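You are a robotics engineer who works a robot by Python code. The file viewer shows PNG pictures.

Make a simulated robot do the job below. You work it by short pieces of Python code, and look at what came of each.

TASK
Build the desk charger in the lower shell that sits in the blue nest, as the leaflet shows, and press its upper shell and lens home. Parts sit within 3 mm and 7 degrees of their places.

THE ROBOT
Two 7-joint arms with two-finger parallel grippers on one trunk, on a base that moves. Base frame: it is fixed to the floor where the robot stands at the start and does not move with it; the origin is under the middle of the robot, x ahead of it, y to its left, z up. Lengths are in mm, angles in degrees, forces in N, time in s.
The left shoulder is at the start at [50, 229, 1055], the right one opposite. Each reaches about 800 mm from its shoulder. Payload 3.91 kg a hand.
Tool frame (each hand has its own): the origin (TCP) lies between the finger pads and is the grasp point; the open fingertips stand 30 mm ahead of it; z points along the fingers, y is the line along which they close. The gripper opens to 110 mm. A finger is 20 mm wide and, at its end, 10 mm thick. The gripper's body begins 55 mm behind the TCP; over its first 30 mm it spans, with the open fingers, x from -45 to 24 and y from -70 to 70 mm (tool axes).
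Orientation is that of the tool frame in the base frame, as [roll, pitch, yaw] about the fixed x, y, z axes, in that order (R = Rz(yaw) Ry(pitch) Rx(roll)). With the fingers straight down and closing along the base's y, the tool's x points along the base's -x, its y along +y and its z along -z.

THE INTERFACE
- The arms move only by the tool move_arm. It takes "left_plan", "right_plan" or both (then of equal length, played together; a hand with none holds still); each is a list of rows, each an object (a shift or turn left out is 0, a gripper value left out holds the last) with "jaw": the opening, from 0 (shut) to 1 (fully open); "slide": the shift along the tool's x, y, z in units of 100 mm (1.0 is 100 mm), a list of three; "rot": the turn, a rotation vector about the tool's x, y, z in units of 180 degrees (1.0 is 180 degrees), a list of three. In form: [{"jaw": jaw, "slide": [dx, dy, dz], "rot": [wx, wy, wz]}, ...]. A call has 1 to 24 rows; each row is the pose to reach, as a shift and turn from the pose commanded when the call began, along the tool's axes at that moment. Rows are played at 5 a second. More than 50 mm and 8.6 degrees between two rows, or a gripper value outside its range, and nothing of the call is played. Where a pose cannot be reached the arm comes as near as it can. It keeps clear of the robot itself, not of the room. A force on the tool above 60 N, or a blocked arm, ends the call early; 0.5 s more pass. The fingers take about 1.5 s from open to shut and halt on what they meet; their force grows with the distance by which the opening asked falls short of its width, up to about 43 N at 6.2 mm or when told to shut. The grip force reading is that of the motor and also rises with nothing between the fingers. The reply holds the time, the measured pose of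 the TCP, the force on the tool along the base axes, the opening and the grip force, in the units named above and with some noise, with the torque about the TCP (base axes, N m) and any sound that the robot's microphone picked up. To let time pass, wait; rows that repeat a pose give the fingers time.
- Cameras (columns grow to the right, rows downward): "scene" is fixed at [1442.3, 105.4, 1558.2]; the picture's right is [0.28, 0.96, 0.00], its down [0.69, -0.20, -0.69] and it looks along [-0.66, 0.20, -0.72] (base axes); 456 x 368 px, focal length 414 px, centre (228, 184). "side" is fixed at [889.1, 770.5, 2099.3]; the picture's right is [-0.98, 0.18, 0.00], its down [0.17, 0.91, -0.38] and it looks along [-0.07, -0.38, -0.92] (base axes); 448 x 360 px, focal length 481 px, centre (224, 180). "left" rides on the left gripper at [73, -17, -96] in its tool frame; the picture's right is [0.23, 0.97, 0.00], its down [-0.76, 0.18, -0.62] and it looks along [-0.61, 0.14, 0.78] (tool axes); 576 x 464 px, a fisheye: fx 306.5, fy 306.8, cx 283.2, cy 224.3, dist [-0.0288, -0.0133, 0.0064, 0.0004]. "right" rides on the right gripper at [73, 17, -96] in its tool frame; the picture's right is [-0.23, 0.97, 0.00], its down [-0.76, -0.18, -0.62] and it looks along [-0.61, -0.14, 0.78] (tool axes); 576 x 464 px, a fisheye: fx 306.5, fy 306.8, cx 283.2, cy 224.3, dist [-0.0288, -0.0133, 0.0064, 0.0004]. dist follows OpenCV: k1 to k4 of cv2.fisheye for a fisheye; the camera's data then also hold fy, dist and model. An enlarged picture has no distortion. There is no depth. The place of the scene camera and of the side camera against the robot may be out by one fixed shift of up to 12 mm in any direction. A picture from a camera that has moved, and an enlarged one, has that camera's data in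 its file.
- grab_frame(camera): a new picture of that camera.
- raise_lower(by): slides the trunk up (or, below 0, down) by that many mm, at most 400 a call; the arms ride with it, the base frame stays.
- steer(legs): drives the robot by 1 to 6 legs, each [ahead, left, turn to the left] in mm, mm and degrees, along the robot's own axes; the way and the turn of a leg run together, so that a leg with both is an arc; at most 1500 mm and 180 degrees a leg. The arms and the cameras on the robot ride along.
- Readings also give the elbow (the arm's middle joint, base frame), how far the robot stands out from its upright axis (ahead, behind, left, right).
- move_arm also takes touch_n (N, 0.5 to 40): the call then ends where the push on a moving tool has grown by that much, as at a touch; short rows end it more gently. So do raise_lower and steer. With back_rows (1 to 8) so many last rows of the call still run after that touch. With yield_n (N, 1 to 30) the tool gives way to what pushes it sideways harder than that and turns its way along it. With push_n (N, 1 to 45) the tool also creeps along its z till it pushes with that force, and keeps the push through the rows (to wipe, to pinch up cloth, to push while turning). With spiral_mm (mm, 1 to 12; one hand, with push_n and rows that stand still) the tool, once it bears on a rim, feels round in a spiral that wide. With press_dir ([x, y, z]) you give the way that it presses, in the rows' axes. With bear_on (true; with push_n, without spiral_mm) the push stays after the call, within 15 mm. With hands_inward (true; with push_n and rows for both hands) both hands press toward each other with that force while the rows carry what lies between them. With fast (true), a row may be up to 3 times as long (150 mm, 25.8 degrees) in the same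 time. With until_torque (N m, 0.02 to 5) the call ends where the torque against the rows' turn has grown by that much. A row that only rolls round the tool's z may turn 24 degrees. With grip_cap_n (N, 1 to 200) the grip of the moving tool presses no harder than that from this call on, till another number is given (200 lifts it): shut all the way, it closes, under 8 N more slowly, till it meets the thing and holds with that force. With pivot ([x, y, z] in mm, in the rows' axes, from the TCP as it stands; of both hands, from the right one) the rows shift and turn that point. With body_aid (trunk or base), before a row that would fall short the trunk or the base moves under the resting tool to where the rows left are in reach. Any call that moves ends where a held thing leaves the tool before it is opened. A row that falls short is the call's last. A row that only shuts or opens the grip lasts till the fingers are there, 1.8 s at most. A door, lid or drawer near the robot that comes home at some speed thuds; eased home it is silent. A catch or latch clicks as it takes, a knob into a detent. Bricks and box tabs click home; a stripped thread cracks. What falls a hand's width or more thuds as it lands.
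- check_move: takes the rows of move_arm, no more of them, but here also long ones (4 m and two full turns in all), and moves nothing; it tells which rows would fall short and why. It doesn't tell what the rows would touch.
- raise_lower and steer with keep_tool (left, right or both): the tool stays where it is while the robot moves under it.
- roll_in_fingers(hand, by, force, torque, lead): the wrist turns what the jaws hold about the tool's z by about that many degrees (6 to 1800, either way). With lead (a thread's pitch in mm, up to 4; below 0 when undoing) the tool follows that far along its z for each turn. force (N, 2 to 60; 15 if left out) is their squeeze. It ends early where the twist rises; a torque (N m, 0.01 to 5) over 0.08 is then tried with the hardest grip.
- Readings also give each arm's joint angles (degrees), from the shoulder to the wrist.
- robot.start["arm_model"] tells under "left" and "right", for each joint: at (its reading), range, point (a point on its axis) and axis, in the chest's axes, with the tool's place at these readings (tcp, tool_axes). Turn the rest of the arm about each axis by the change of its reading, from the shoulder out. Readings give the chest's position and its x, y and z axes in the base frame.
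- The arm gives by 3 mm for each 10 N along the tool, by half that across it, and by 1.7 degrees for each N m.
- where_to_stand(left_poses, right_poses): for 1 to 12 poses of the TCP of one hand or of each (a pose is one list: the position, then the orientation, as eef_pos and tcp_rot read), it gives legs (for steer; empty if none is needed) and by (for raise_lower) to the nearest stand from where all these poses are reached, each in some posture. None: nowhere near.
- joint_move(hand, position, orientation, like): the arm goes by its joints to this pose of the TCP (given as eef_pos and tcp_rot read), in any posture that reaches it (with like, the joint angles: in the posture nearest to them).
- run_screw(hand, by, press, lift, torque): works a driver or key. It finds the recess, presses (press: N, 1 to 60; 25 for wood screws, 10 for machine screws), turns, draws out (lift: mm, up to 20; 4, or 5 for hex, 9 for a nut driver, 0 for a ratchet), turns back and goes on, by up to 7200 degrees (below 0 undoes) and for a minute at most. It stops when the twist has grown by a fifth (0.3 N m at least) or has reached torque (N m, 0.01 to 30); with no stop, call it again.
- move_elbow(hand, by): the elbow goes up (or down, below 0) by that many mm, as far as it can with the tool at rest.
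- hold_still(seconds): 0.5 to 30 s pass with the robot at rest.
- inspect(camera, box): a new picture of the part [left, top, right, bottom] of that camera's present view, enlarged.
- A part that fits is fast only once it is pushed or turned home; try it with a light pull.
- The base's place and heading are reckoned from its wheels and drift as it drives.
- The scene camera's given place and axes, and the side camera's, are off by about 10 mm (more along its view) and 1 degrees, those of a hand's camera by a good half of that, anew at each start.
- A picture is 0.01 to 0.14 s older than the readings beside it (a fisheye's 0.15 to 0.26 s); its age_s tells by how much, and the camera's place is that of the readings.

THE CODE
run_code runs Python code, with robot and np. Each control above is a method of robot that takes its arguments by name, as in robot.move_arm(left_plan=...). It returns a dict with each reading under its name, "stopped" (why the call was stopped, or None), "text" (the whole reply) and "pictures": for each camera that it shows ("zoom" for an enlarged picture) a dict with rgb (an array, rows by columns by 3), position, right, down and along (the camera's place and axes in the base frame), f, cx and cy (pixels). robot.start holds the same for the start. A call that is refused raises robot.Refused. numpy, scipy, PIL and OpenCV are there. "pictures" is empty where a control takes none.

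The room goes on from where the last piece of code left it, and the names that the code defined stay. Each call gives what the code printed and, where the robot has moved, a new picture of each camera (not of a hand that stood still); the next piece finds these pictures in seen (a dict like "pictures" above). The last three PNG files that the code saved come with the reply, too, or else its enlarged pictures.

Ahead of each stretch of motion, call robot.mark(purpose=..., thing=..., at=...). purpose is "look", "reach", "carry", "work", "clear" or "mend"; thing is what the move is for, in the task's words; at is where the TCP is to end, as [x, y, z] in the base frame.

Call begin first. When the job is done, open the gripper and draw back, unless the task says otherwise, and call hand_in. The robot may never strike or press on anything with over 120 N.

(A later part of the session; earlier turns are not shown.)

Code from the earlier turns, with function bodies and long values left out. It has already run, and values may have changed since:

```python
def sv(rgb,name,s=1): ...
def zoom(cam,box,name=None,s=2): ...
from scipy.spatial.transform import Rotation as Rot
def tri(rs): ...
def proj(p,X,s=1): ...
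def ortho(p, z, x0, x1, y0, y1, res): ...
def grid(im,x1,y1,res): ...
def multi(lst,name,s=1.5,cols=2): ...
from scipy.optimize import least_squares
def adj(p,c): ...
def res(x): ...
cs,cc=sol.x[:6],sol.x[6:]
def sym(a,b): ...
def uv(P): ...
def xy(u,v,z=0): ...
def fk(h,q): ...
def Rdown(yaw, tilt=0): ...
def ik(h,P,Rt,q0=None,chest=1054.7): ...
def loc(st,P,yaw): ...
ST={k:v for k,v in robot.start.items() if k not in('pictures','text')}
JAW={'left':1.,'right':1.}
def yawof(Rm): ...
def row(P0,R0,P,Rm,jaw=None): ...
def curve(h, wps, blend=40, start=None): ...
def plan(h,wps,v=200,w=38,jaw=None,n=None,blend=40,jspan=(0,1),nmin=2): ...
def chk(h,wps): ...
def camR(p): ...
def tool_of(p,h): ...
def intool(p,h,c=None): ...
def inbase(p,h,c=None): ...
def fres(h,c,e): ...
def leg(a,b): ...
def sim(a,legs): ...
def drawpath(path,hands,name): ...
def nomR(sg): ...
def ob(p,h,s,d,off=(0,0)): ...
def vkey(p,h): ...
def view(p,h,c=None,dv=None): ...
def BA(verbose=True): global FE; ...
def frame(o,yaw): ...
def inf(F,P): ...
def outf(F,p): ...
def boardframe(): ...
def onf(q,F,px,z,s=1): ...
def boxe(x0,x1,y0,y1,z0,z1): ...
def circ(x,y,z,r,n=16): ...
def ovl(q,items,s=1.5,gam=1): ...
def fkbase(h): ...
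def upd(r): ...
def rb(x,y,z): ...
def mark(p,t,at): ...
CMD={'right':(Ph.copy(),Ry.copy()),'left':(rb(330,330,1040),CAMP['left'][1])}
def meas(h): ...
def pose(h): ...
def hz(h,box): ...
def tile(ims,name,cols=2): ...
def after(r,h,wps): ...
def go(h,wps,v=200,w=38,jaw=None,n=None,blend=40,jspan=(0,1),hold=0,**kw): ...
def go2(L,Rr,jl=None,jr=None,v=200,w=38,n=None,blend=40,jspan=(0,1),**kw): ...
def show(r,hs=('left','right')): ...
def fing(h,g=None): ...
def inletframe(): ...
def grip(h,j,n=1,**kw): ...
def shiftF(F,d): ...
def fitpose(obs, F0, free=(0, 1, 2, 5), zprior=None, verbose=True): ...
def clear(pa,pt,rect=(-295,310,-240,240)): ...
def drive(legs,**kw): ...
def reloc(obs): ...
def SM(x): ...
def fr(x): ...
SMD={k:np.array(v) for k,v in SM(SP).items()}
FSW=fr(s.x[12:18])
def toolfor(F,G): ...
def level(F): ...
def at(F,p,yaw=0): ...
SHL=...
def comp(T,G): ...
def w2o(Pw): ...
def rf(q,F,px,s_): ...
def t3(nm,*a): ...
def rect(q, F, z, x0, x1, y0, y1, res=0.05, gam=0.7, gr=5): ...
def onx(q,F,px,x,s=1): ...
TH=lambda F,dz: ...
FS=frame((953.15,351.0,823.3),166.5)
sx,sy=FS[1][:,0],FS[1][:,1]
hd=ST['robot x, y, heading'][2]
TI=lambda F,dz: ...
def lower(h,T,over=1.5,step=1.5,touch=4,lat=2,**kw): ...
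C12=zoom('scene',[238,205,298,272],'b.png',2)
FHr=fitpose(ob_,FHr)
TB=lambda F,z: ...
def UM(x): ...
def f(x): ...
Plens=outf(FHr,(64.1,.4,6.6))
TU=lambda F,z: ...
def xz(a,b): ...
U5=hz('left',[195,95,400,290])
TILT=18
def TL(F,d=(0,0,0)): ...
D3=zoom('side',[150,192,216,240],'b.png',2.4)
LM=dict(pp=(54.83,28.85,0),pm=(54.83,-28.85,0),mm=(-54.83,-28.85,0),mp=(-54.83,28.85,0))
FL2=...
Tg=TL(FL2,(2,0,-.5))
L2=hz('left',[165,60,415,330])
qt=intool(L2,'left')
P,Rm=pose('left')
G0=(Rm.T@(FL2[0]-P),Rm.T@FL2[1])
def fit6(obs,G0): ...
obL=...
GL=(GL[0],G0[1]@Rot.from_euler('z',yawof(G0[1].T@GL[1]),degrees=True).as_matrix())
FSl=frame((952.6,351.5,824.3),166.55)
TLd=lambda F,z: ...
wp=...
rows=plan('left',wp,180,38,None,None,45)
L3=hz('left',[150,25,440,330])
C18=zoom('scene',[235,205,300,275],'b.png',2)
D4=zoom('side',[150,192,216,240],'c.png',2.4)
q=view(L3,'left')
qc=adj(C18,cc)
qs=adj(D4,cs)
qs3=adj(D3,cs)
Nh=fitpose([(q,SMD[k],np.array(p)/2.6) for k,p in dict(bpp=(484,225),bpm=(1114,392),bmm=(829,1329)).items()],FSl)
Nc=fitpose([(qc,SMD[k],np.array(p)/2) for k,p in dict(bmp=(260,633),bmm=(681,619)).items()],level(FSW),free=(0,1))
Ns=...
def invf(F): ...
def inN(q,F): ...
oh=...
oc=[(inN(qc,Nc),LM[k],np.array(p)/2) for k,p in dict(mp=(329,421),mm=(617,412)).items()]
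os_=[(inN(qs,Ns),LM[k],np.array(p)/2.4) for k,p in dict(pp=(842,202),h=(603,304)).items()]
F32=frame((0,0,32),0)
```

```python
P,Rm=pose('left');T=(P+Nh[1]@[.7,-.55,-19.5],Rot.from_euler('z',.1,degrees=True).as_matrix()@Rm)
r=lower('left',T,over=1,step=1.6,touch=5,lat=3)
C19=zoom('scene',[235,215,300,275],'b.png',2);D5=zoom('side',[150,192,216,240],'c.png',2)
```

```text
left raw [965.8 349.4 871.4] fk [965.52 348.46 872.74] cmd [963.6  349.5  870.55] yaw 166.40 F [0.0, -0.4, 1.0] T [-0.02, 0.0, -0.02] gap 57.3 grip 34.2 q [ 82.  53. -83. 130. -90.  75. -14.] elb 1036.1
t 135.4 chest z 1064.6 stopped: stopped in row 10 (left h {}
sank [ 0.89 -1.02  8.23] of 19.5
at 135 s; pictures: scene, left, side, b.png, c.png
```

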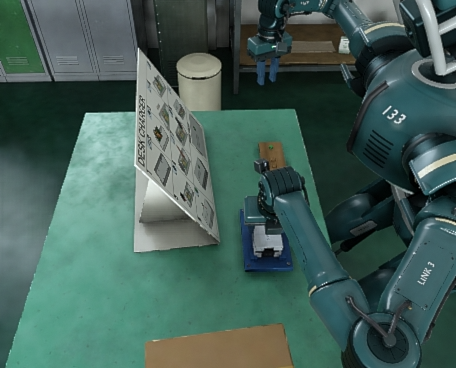

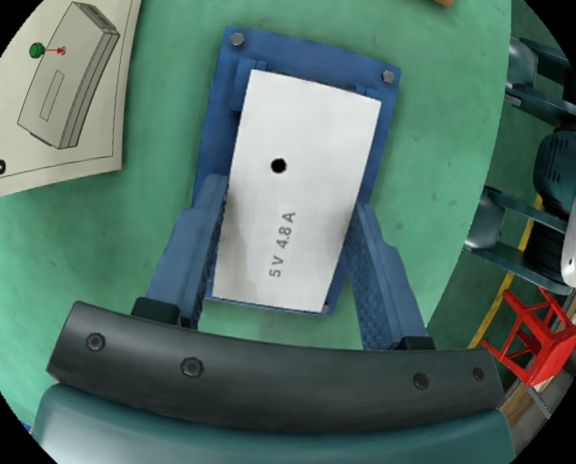

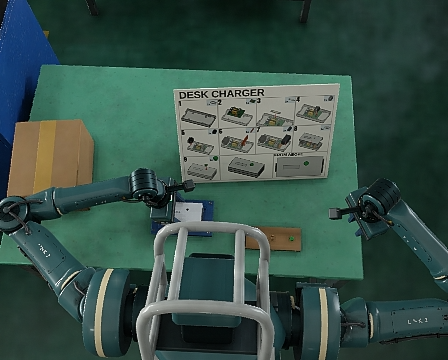

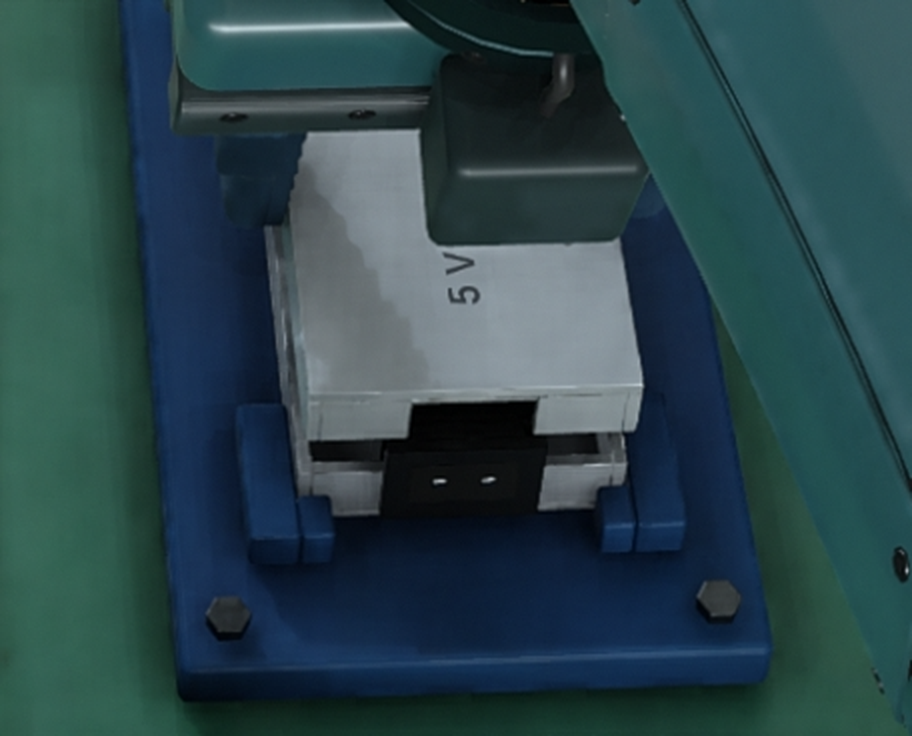

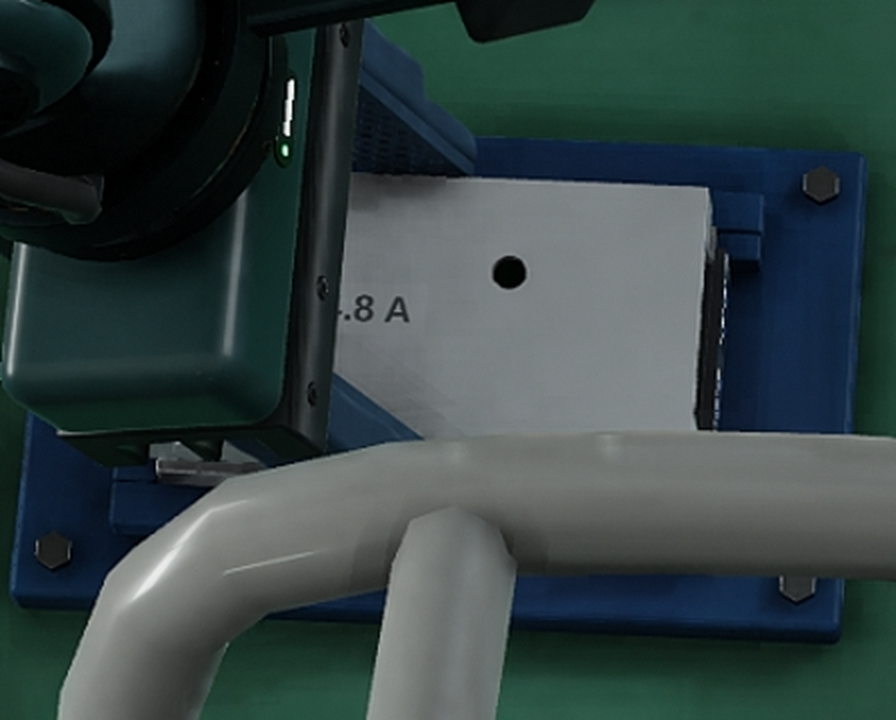

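```python
L4=hz('left',[150,15,440,330]);L5=hz('left',[225,20,405,125]);C20=zoom('scene',[250,238,286,262]);D6=zoom('side',[188,200,212,226])
sv(ovl(L4,[],2.4,.7),'a.png');sv(np.hstack([ovl(C20,[],2,.45)[:720],ovl(D6,[],2,.6)[:720]]),'b.png');sv(ovl(L5,[],2.6,.5)[330:1150],'c.png')
```

```text
at 135 s; pictures: a.png, b.png, c.png
```

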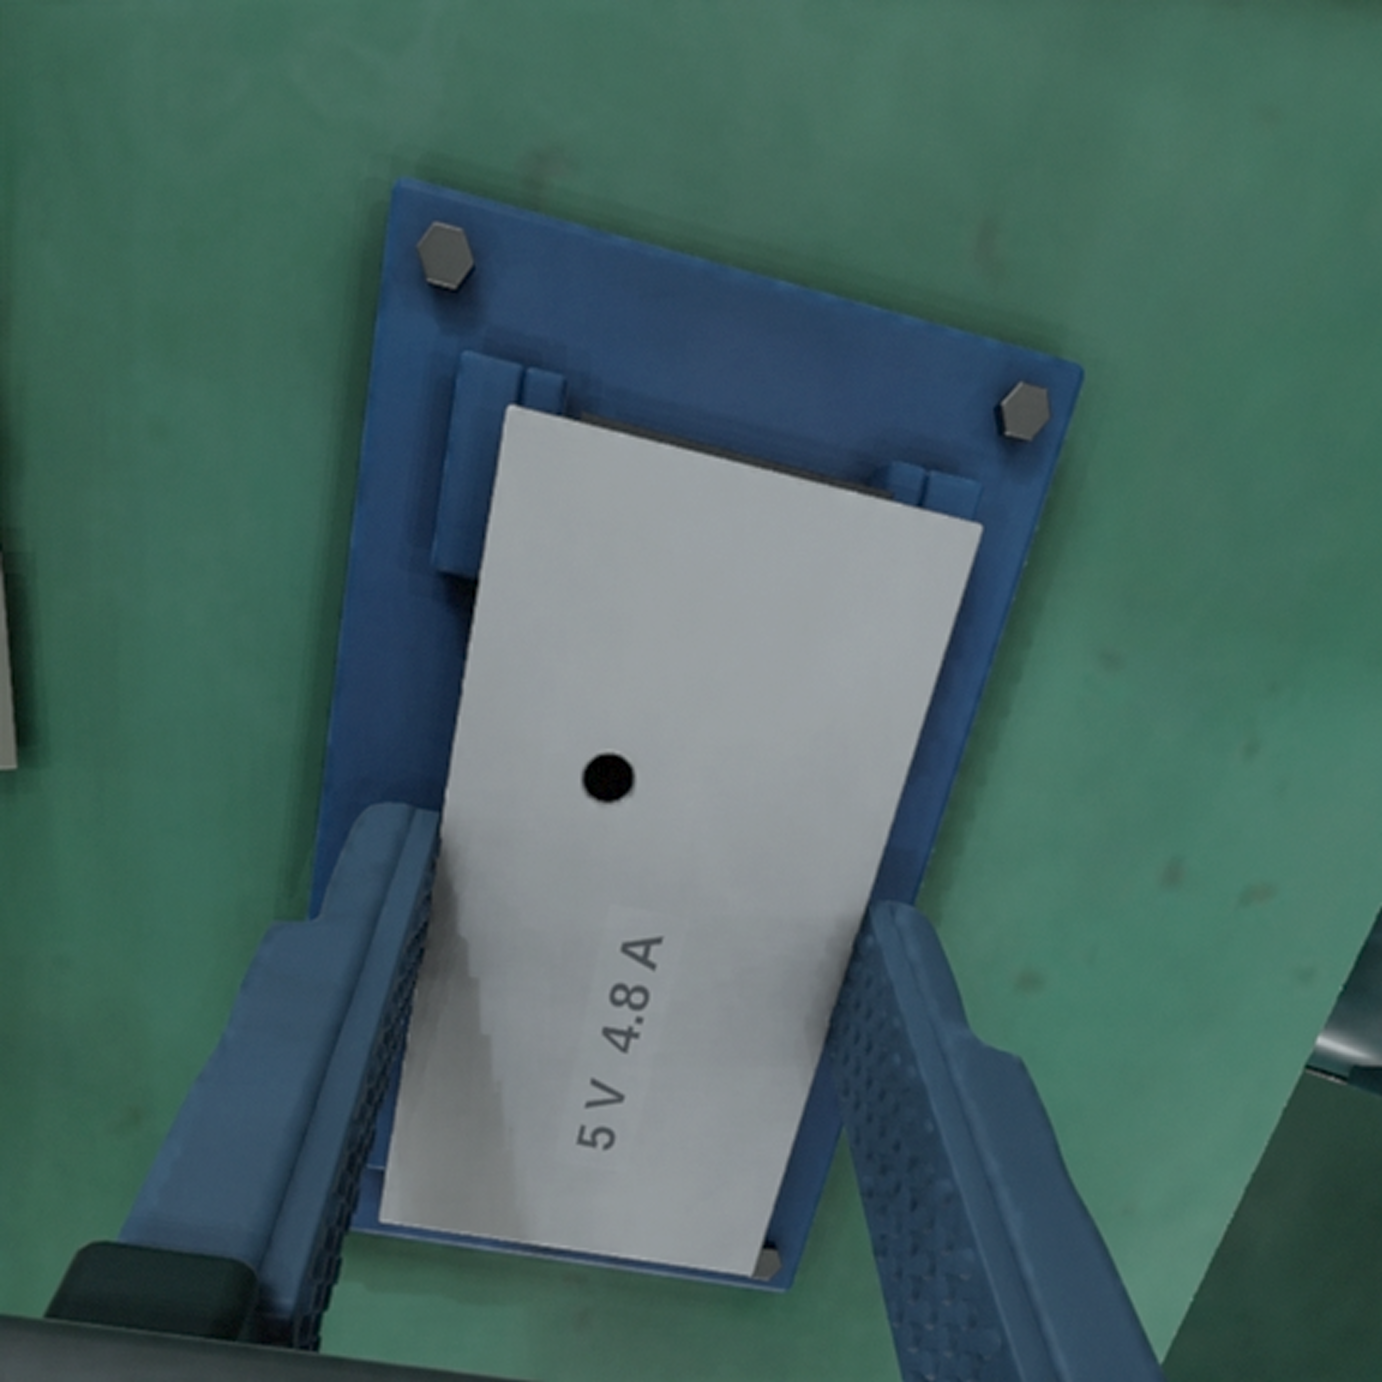

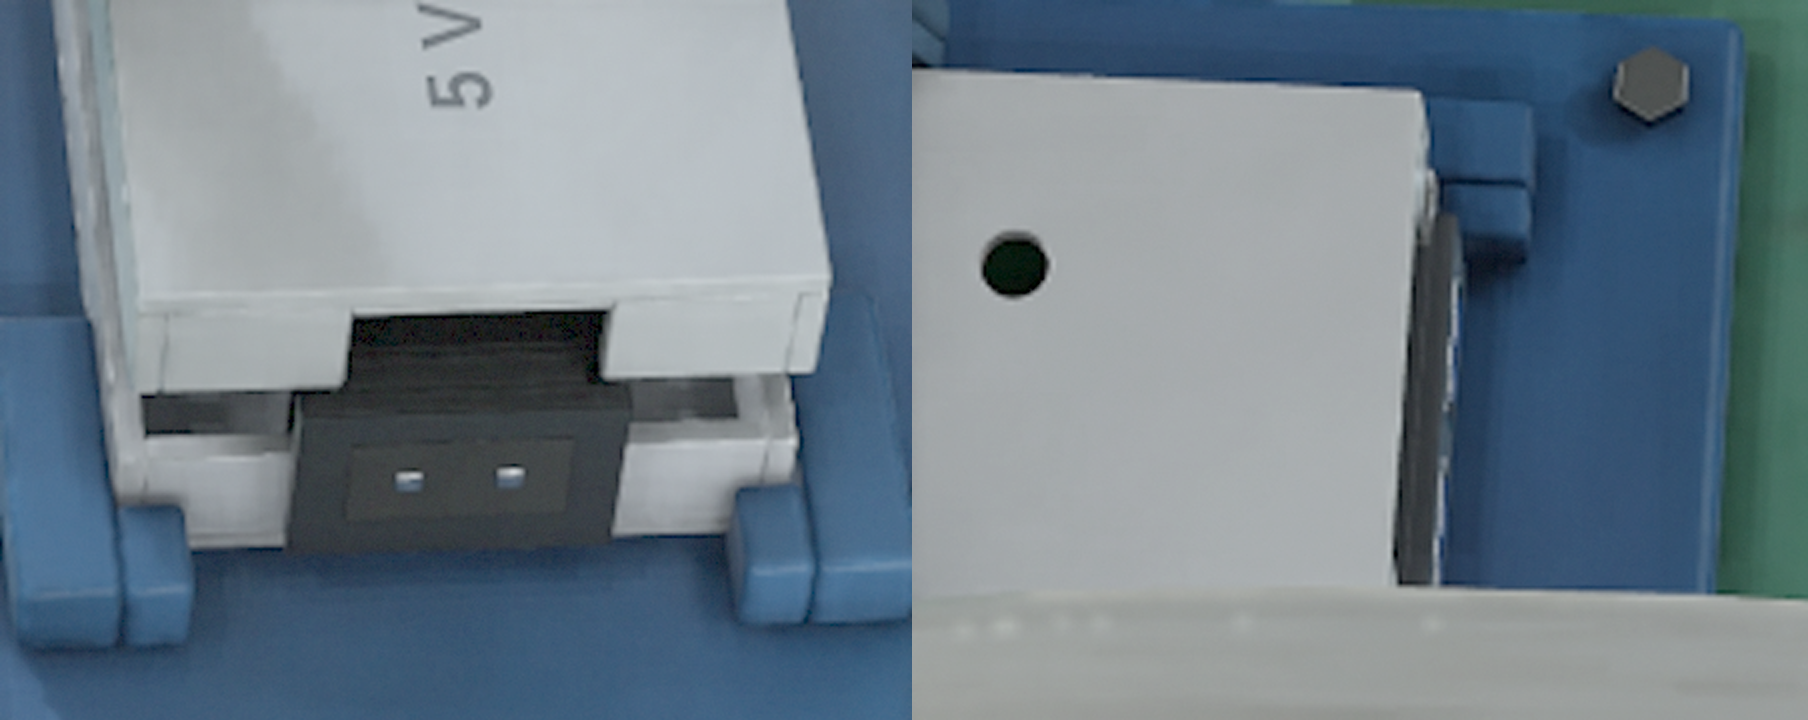

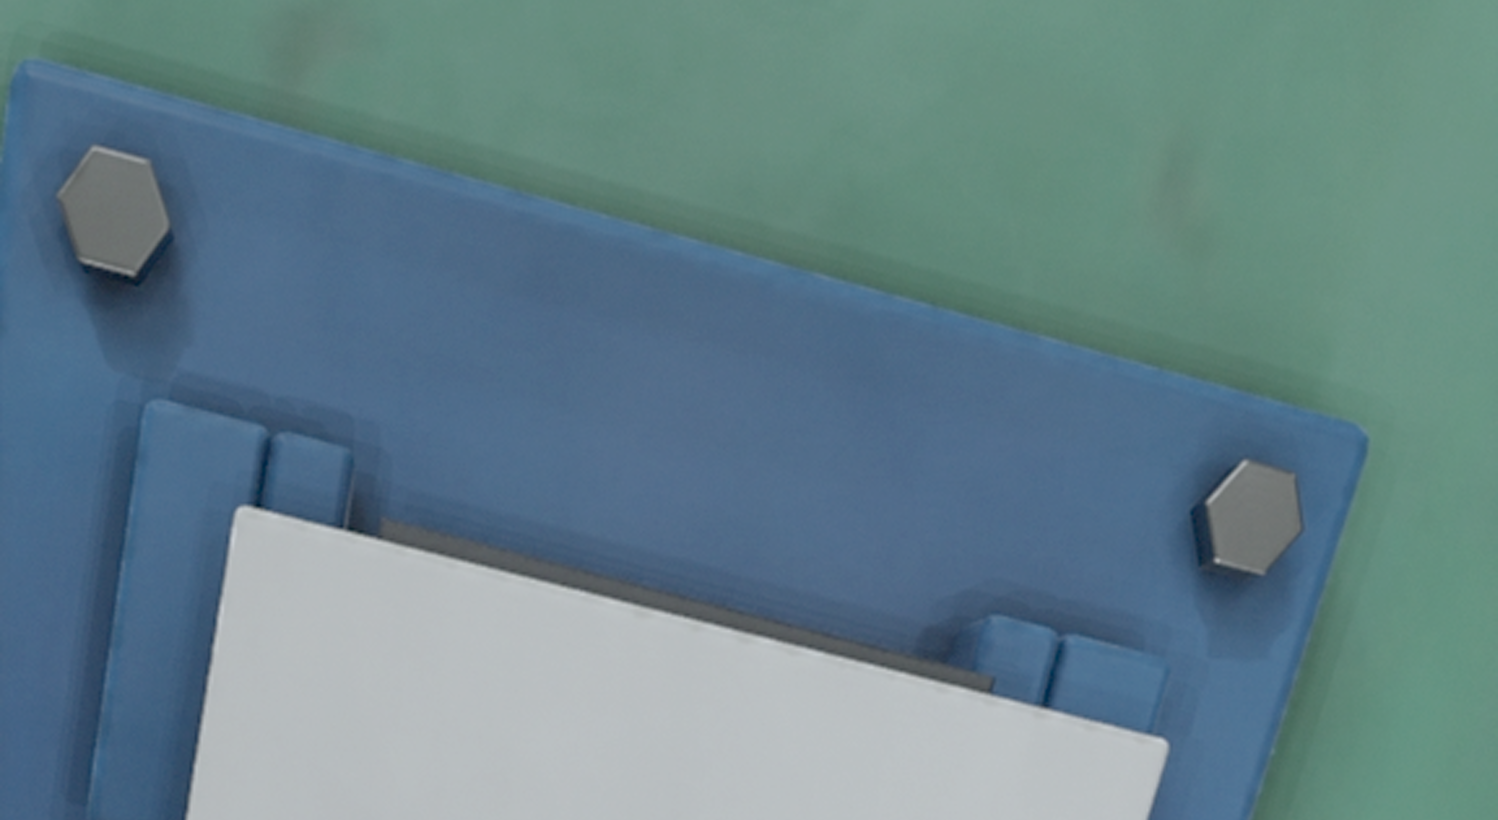

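```python
q=view(L4,'left');q5=view(L5,'left');qc=adj(C20,cc);qs=adj(D6,cs)
Nh2=fitpose([(q5,SMD['bpp'],np.array((114,211+330))/2.6),(q5,SMD['bpm'],np.array((1256,517+330))/2.6),(q,SMD['bmm'],np.array((765,1264))/2.4)],Nh)
oh=[(inN(q,Nh2),LM[k],np.array(p)/2.4) for k,p in dict(pp=(507,403),pm=(984,525),mm=(754,1276),mp=(379,1221),h=(608,778)).items()]
Fl=fitpose(oh,frame((0,0,24),0));fitpose(oh,Fl,free=range(6))
oc=[(inN(qc,Nc),LM[k],np.array(p)/2) for k,p in dict(mp=(136,300),mm=(832,274)).items()]
os_=[(inN(qs,Ns),LM[k],np.array(p)/2) for k,p in dict(pp=(1423-912,92),h=(1015-912,264)).items()]
fitpose(oc+os_,Fl)
print('usb flange',[onf(q5,Nh2,p,10.3,2.6)[:2] for p in[(383,519+330),(995,680+330)]],'side',[onf(qs,Ns,p,10.3,2)[:2] for p in[(1452-912,217),(1432-912,580)]])
print('inlet flange top',[onx(qc,Nc,p,-57.7,2) for p in[(300,419),(631,408)]],'notch bottom',[onx(qc,Nc,p,-54.8,2) for p in[(344,386),(604,379)]],'notch top',[onx(qc,Nc,p,-54.8,2) for p in[(351,315),(610,309)]],'lid bottom',[onx(qc,Nc,p,-54.8,2) for p in[(134,393),(816,371)]])
print('lower shell',[onx(qc,Nc,p,-54.7,2) for p in[(112,462),(797,441)]])
qc=adj(C12,cc);print('inlet neck (earlier)',[onf(qc,Nc,p,11,2)[:2] for p in[(403,502),(510,498),(384,505),(532,500)]])
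qt=view(U5,'left');Nu=fitpose([(qt,SMD[k],np.array(p)) for k,p in dict(bpp=(50,116),bpm=(513,219)).items()],Nh,free=(0,1,2,5))
sv(rect(qt,(Nu[0],Rdown(yawof(Nu[1]))),-10.3,25,65,-32,32,.05,gam=.7),'a.png')
```

```text
fit [952.37 352.64 824.42] yaw 166.87 tilt [0. 0.] rms 0.30 max 0.4
fit [ 0.26  0.55 23.99] yaw -0.13 tilt [0. 0.] rms 0.34 max 0.7
fit [ 0.28  0.57 23.92] yaw -0.13 tilt [0.15 0.39] rms 0.29 max 0.6
fit [-0.08  0.01 25.34] yaw -0.12 tilt [0. 0.] rms 0.48 max 0.8
usb flange [array([58.2 , 20.96]), array([ 57.78, -20.61])] side [array([57.53, 20.88]), array([ 57.89, -16.86])]
inlet flange top [array([-57.7 ,  14.83,  11.3 ]), array([-57.7 , -12.96,  11.2 ])] notch bottom [array([-54.8 ,  10.85,  11.65]), array([-54.8 , -11.04,  11.34])] notch top [array([-54.8 ,  10.99,  21.87]), array([-54.8 , -10.64,  21.43])] lid bottom [array([-54.8 ,  28.49,  11.71]), array([-54.8 , -28.9 ,  11.41])]
lower shell [array([-54.7 ,  29.77,   1.55]), array([-54.7 , -28.37,   1.06])]
inlet neck (earlier) [array([-54.26,  11.62]), array([-54.21,  -9.16]), array([-54.8 ,  15.36]), array([-54.85, -13.35])]
fit [951.18 351.4  824.48] yaw 166.38 tilt [0. 0.] rms 0.00 max 0.0
at 135 s; pictures: a.png
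```

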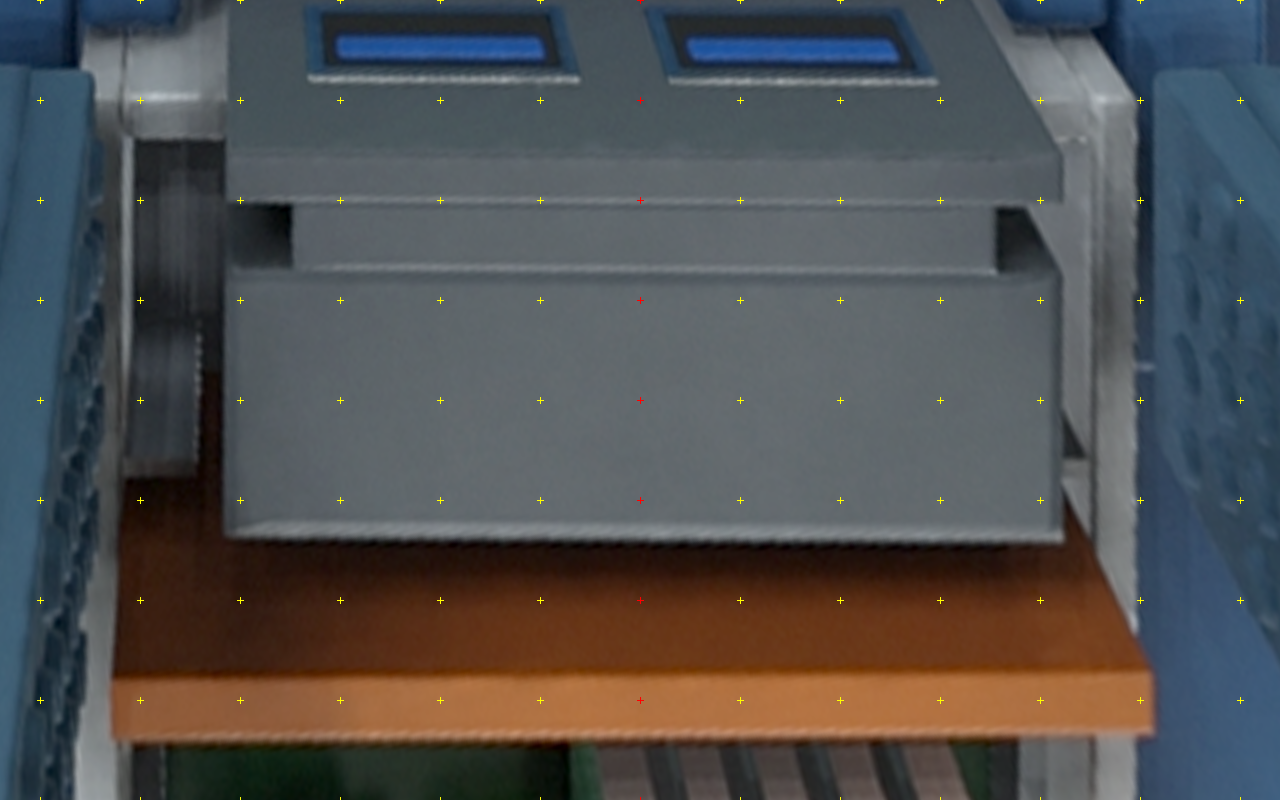

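```python
P,Rm=pose('left');Fnow=comp((P,Rm),GL)
Ft=(Fnow[0]+Nh2[1]@[-.1,.45,0],Rot.from_euler('z',-.4,degrees=True).as_matrix()@Fnow[1]);Pt,Rt=toolfor(Ft,GL)
mark('mend','upper shell',Pt-[0,0,11]);f0=fkbase('left')[0]
rows=[row(P,Rm,P+[0,0,1],Rm),row(P,Rm,Pt+[0,0,1.2],Rt),row(P,Rm,Pt+[0,0,1],Rt)]+[row(P,Rm,Pt-[0,0,z],Rt) for z in np.arange(0,12.1,1.2)]
r=upd(robot.move_arm(left_plan=rows,touch_n=5));s_=f0-fkbase('left')[0];CMD['left']=(Pt-[0,0,s_[2] if r['stopped'] else 12],Rt);print(r['stopped'],r.get('heard'),ST['left_force'],ST['left_ft_torque'],'sank',s_)
C21=zoom('scene',[250,238,286,262]);D7=zoom('side',[188,200,212,226])
sv(np.hstack([ovl(C21,[],2,.45)[:720],ovl(D7,[],2,.6)[:720]]),'b.png')
```

```text
None snap [0.0, 0.5, 4.0] [0.12, -0.02, 0.0] sank [0.14 0.12 9.92]
at 138 s; pictures: scene, left, side, b.png
```

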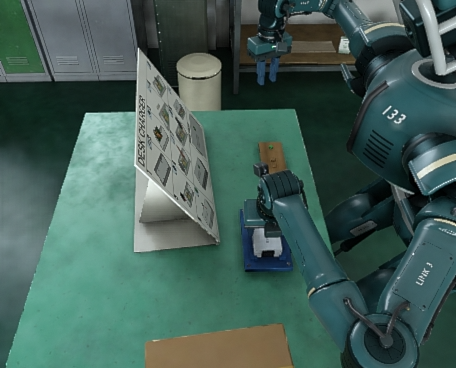

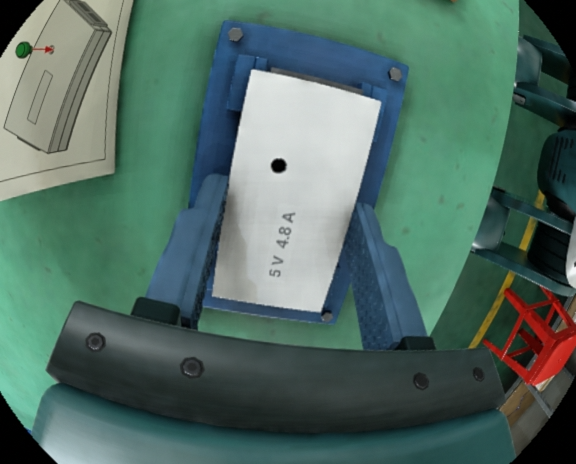

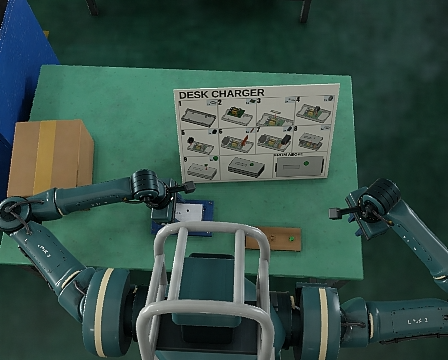

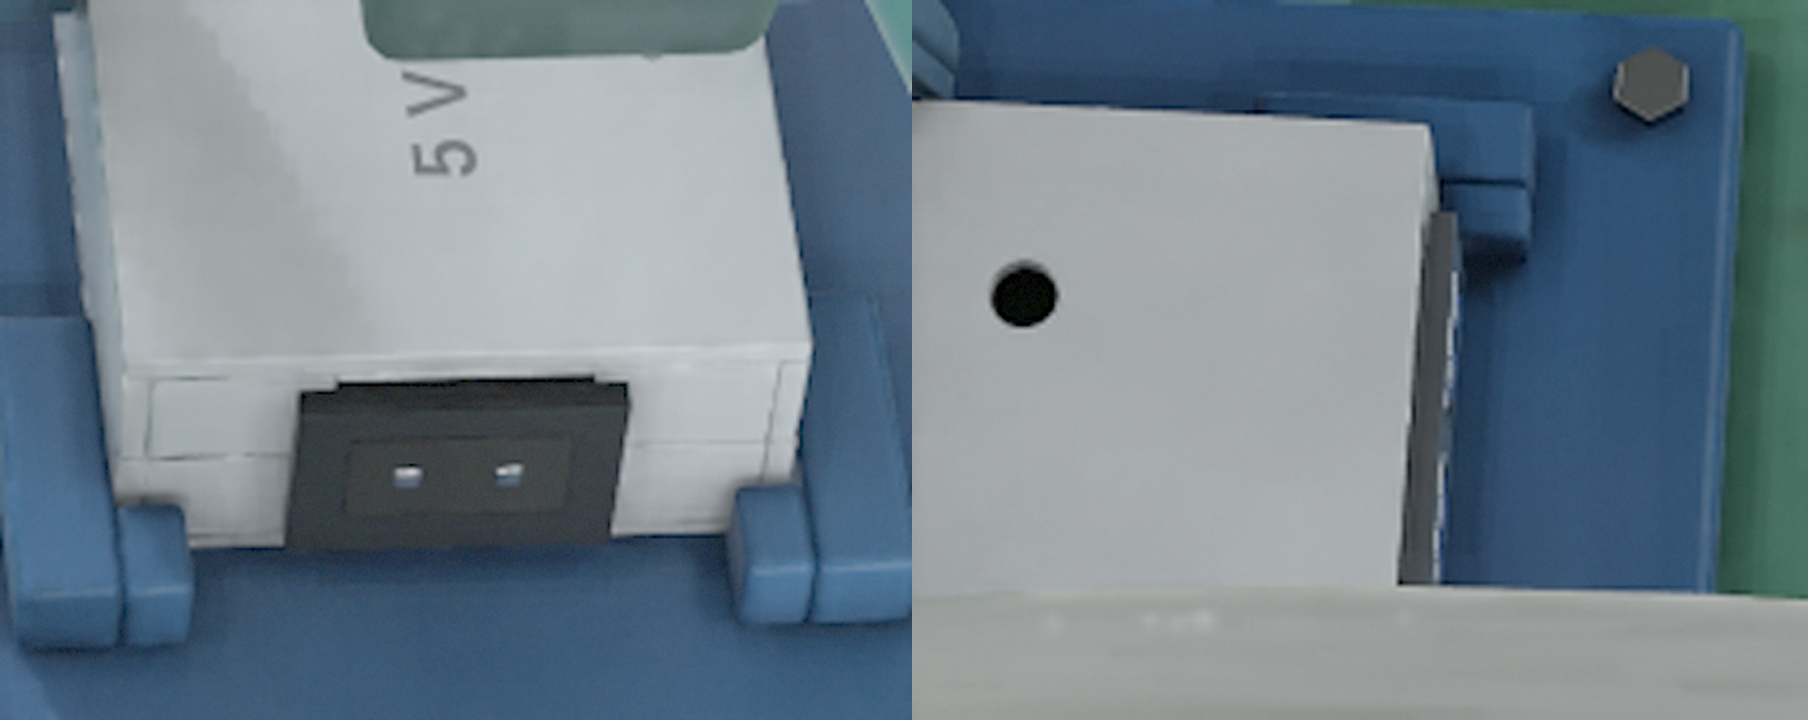

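```python
P,Rm=pose('left');f0=fkbase('left')[0];mark('work','upper shell',P-[0,0,1])
r=go('left',[(P-[0,0,8],Rm)],n=4,hold=2);print('sank',f0-fkbase('left')[0])
C22=zoom('scene',[250,238,286,262]);D8=zoom('side',[188,200,212,226])
sv(np.hstack([ovl(C22,[],2,.45)[:720],ovl(D8,[],2,.6)[:720]]),'b.png')
```

```text
left raw [964.9 347.9 862.2] fk [964.55 349.43 860.27] cmd [963.58 348.95 850.55] yaw 166.20 F [2.2, 1.1, 21.7] T [0.23, -0.12, -0.02] gap 57.3 grip 34.1 q [ 80.  53. -84. 129. -91.  75. -15.] elb 1031.2
t 139.7 chest z 1062.3 stopped: None {'left_mean force': [1.92, 1.34, 21.37], 'right_mean force': [0.11, 0.04, -0.09]}
sank [ 0.83 -1.09  2.55]
at 140 s; pictures: scene, side, b.png
```

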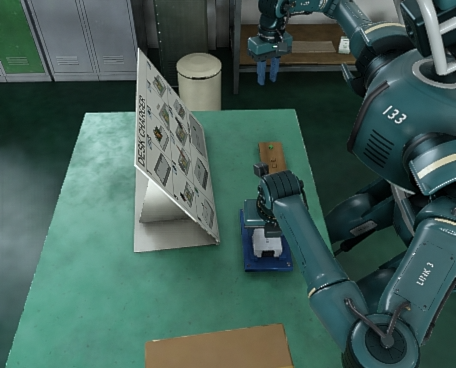

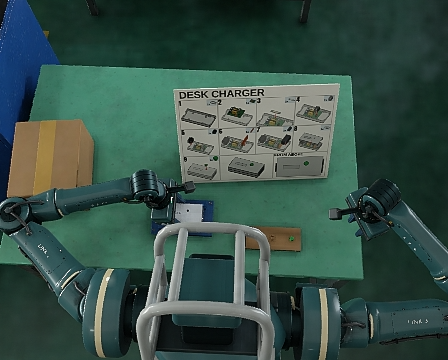

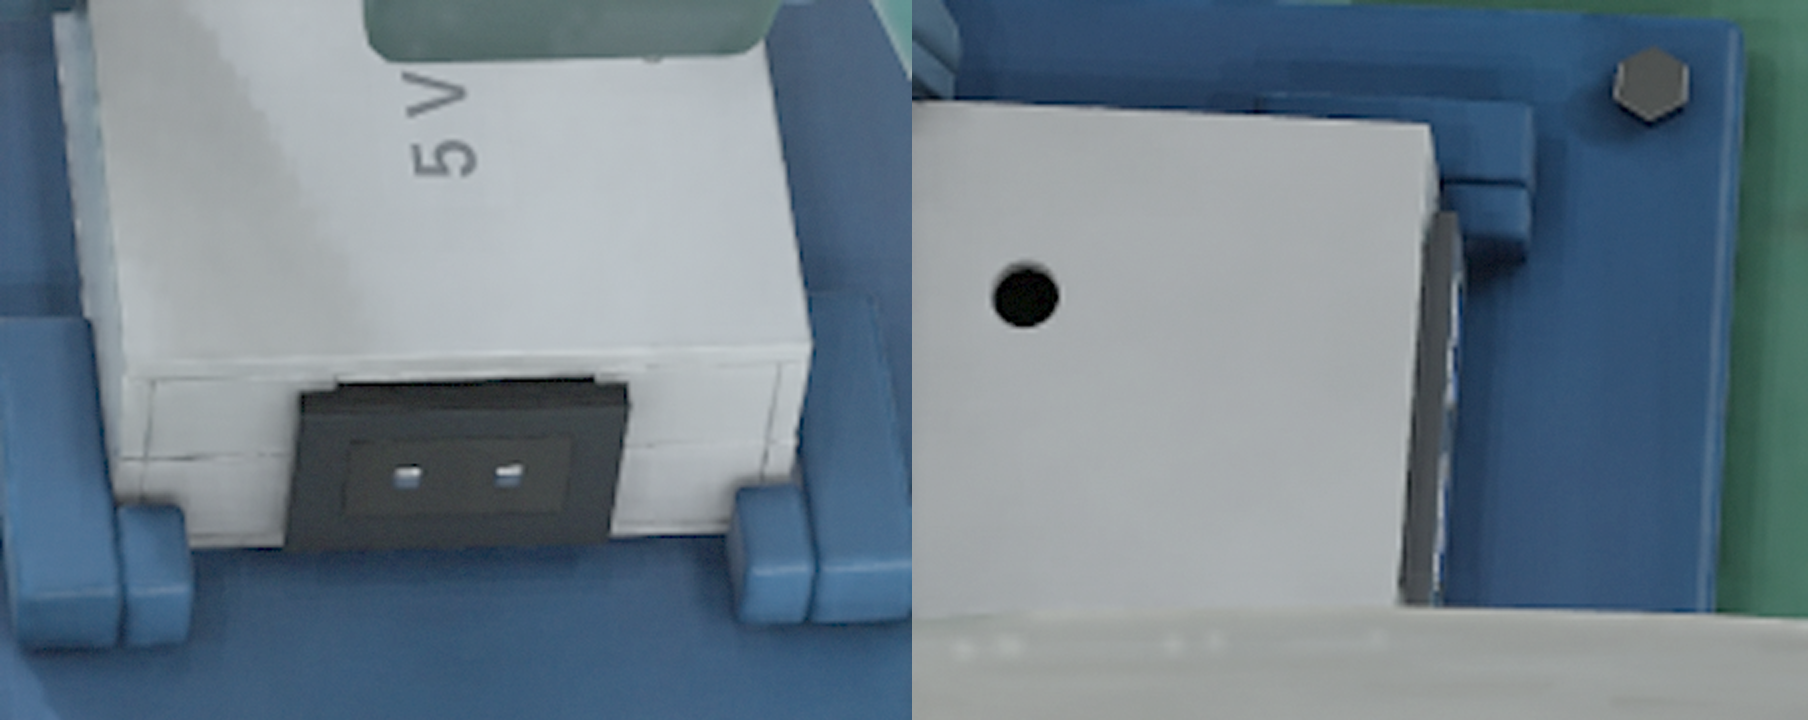

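```python
P,Rm=pose('left');mark('clear','upper shell',rb(255,400,1000))
r=upd(robot.move_arm(left_plan=[row(P,Rm,P+[0,0,5],Rm),row(P,Rm,P+[0,0,9.3],Rm),row(P,Rm,P+[0,0,9.3],Rm,70/110)],grip_cap_n=200));JAW['left']=70/110;CMD['left']=(P+[0,0,9.3],Rm);show(r,['left'])
P,Rm=pose('left');Rl=Rdown(-13.6);mark('reach','lens',Plens+[0,0,25])
Lw=[(P+[0,0,135]-sx*15,Rm),(rb(250,410,1020),Rdown(hd+250))];Rw=[(Plens+[0,0,80]+sx*10,Rl),(Plens+[0,0,45],Rl)]
a=plan('left',Lw,200,38,None,12,60);a+=[a[-1]]*2;b=plan('right',Rw,120,38,None,12,25);b+=[b[-1]]*2
c=robot.check_move(left_plan=a,right_plan=b)['text'];print(c)
if 'every row' in c:
    r=upd(robot.move_arm(left_plan=a,right_plan=b));after(r,'left',Lw);after(r,'right',Rw);show(r)
    E1=hz('right',[225,110,335,215]);sv(ovl(view(E1,'right'),[(frame(Plens,0),circ(0,0,0,5),(255,0,0))],1.6,.8),'a.png')
    C23=zoom('scene',[235,200,300,275],'b.png',2);D9=zoom('side',[150,192,216,240],'c.png',2)
```

```text
left raw [964.6 348.7 860.8] fk [963.62 348.51 860.49] cmd [963.58 348.95 859.85] yaw 166.20 F [-0.9, 0.3, 0.2] T [-0.01, 0.01, -0.01] gap 70.0 grip 0.0 q [ 80.  53. -84. 129. -91.  75. -15.] elb 1031.3
t 140.6 chest z 1063.1 stopped: None {}
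every row is in reach
left raw [1269.5  370.5 1022.4] fk [1269.61  369.79 1022.22] cmd [1266.14  368.74 1020.  ] yaw 146.10 F [-0.2, -0.6, 0.4] T [0.03, 0.0, 0.02] gap 70.0 grip 0.2 q [ 94. 100. -61. 127. -70. 116. -78.] elb 1078.0
right raw [670.4 470.7 862.7] fk [670.99 470.34 863.32] cmd [671.13 471.77 861.98] yaw -13.10 F [0.9, 0.3, -0.4] T [0.01, -0.01, 0.0] gap 28.1 grip 0.1 q [ 92.  59. -96. 140. -93.  87. -10.] elb 1073.1
t 143.6 chest z 1068.3 stopped: None {'left_mean force': [0.25, -0.04, -0.11], 'right_mean force': [-0.16, 0.09, 0.0]}
at 144 s; pictures: scene, right, left, side, a.png, b.png, c.png
```

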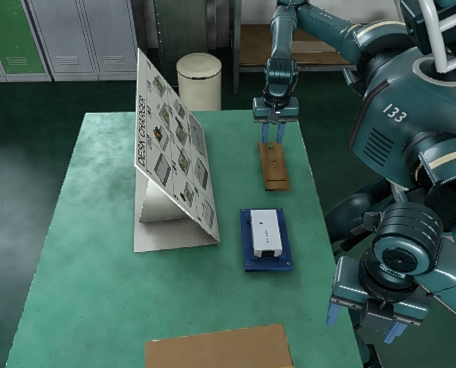

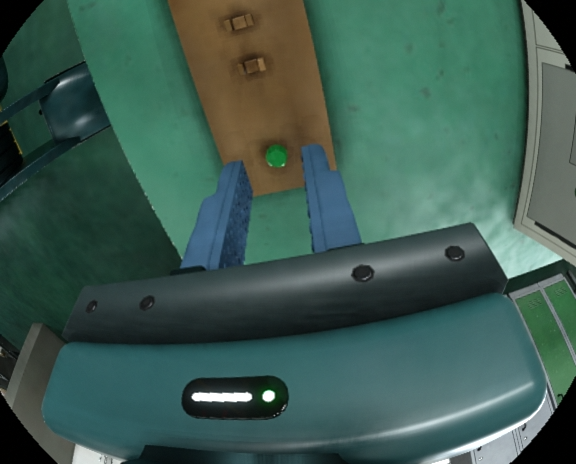

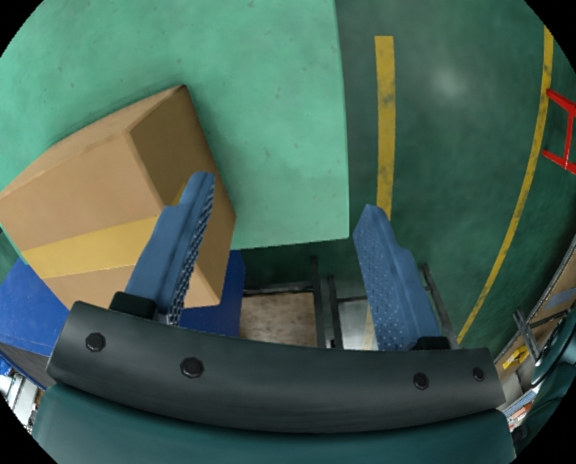

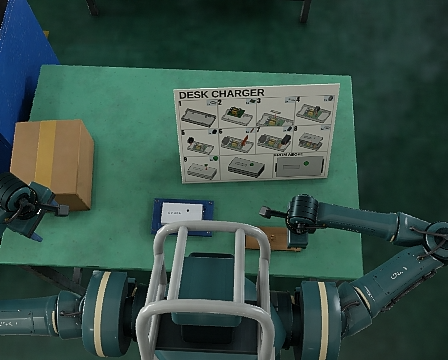

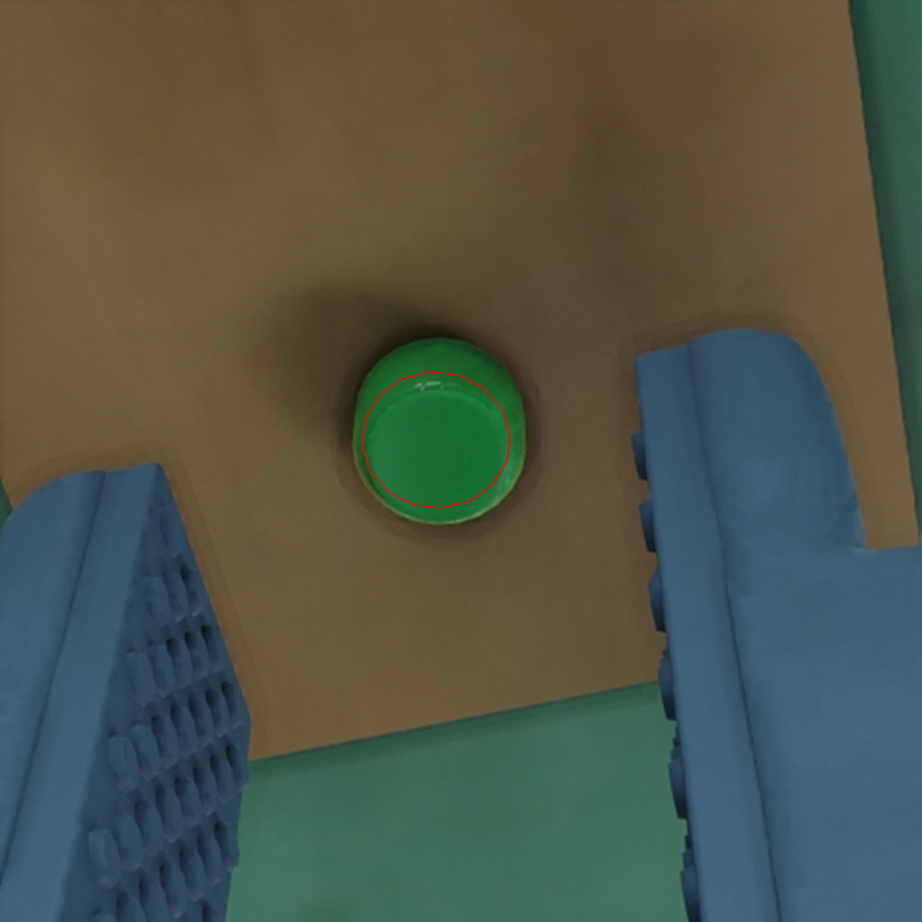

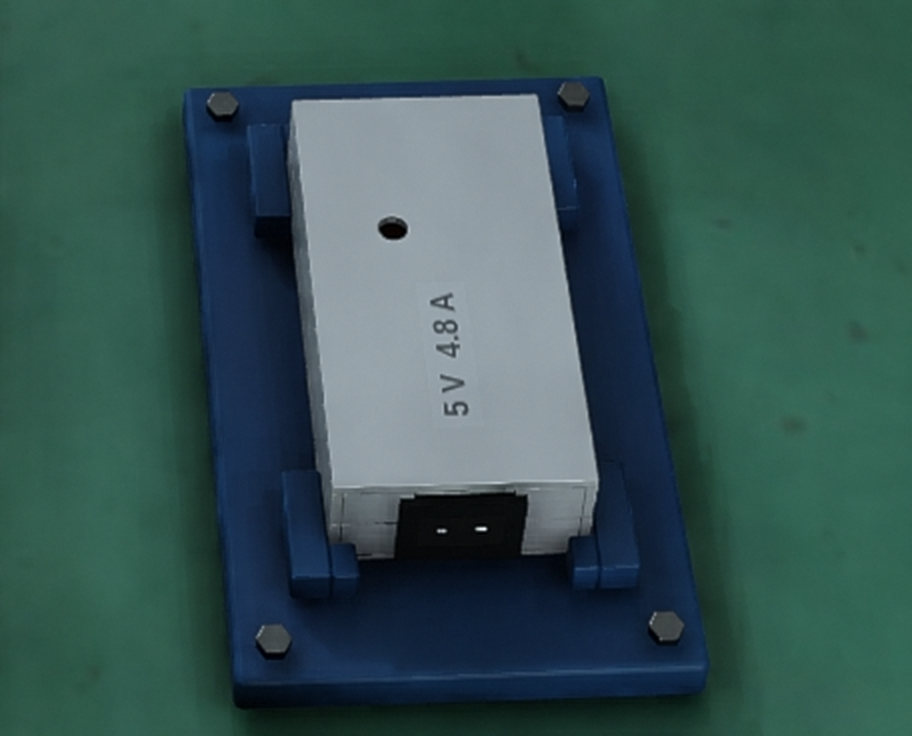

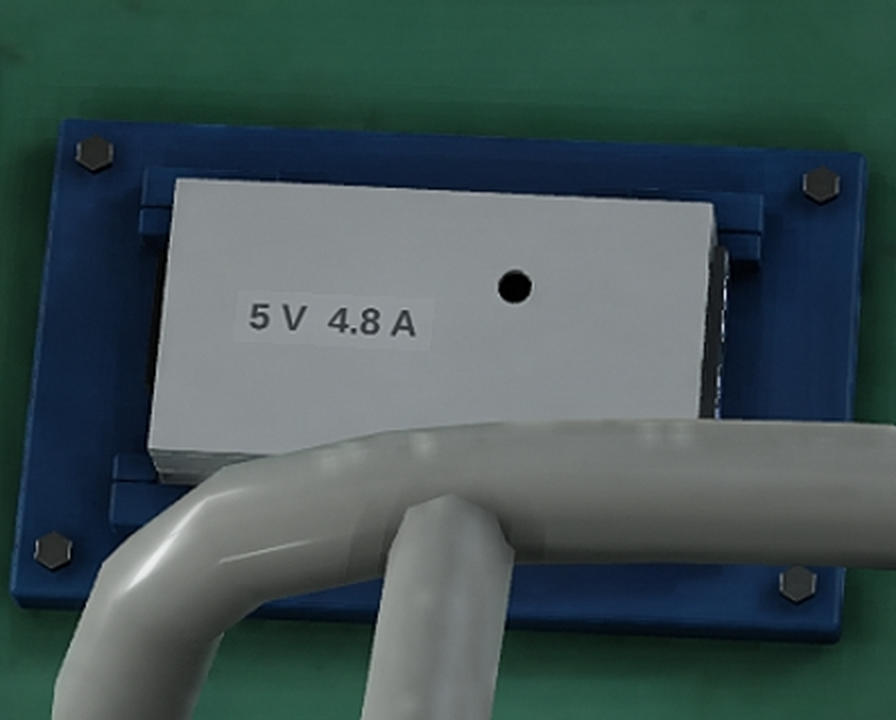

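```python
print(pose('right'), Plens, FHr)
print(E1.keys())
E2=hz('right',[160,60,400,300])
sv(E2['rgb'],'e2.png') if False else None
from PIL import Image
print(E2['rgb'].shape)
```

```text
(array([671.13, 471.77, 861.98]), array([[ 0.97, -0.24,  0.  ],
       [-0.24, -0.97,  0.  ],
       [ 0.  ,  0.  , -1.  ]])) [671.13 471.77 816.98] (array([733.43, 456.66, 810.38]), array([[-0.97, -0.24,  0.  ],
       [ 0.24, -0.97,  0.  ],
       [ 0.  ,  0.  ,  1.  ]]))
dict_keys(['position', 'right', 'down', 'along', 'f', 'cx', 'cy', 'age_s', 'rgb', 'gap'])
(576, 576, 3)
at 144 s; pictures: 317_zoom.png
```

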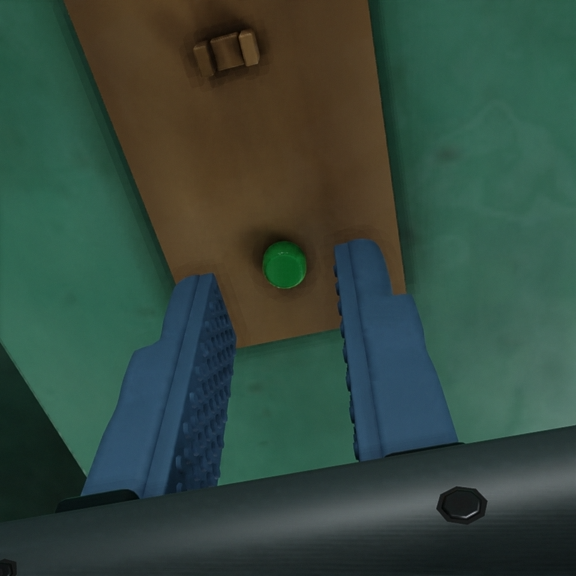

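```python
E3=hz('right',[255,140,310,195])
print(E3['rgb'].shape, E3['f'])
sv(E3['rgb'],'e3.png',1.5)
print(FHr, pose('right')[0], fkbase('right')[0])
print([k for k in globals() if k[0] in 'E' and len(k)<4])
```

```text
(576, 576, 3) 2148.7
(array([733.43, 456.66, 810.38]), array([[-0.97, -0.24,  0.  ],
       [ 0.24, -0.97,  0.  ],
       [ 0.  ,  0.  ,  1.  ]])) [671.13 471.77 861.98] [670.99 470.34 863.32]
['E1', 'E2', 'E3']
at 144 s; pictures: e3.png
```

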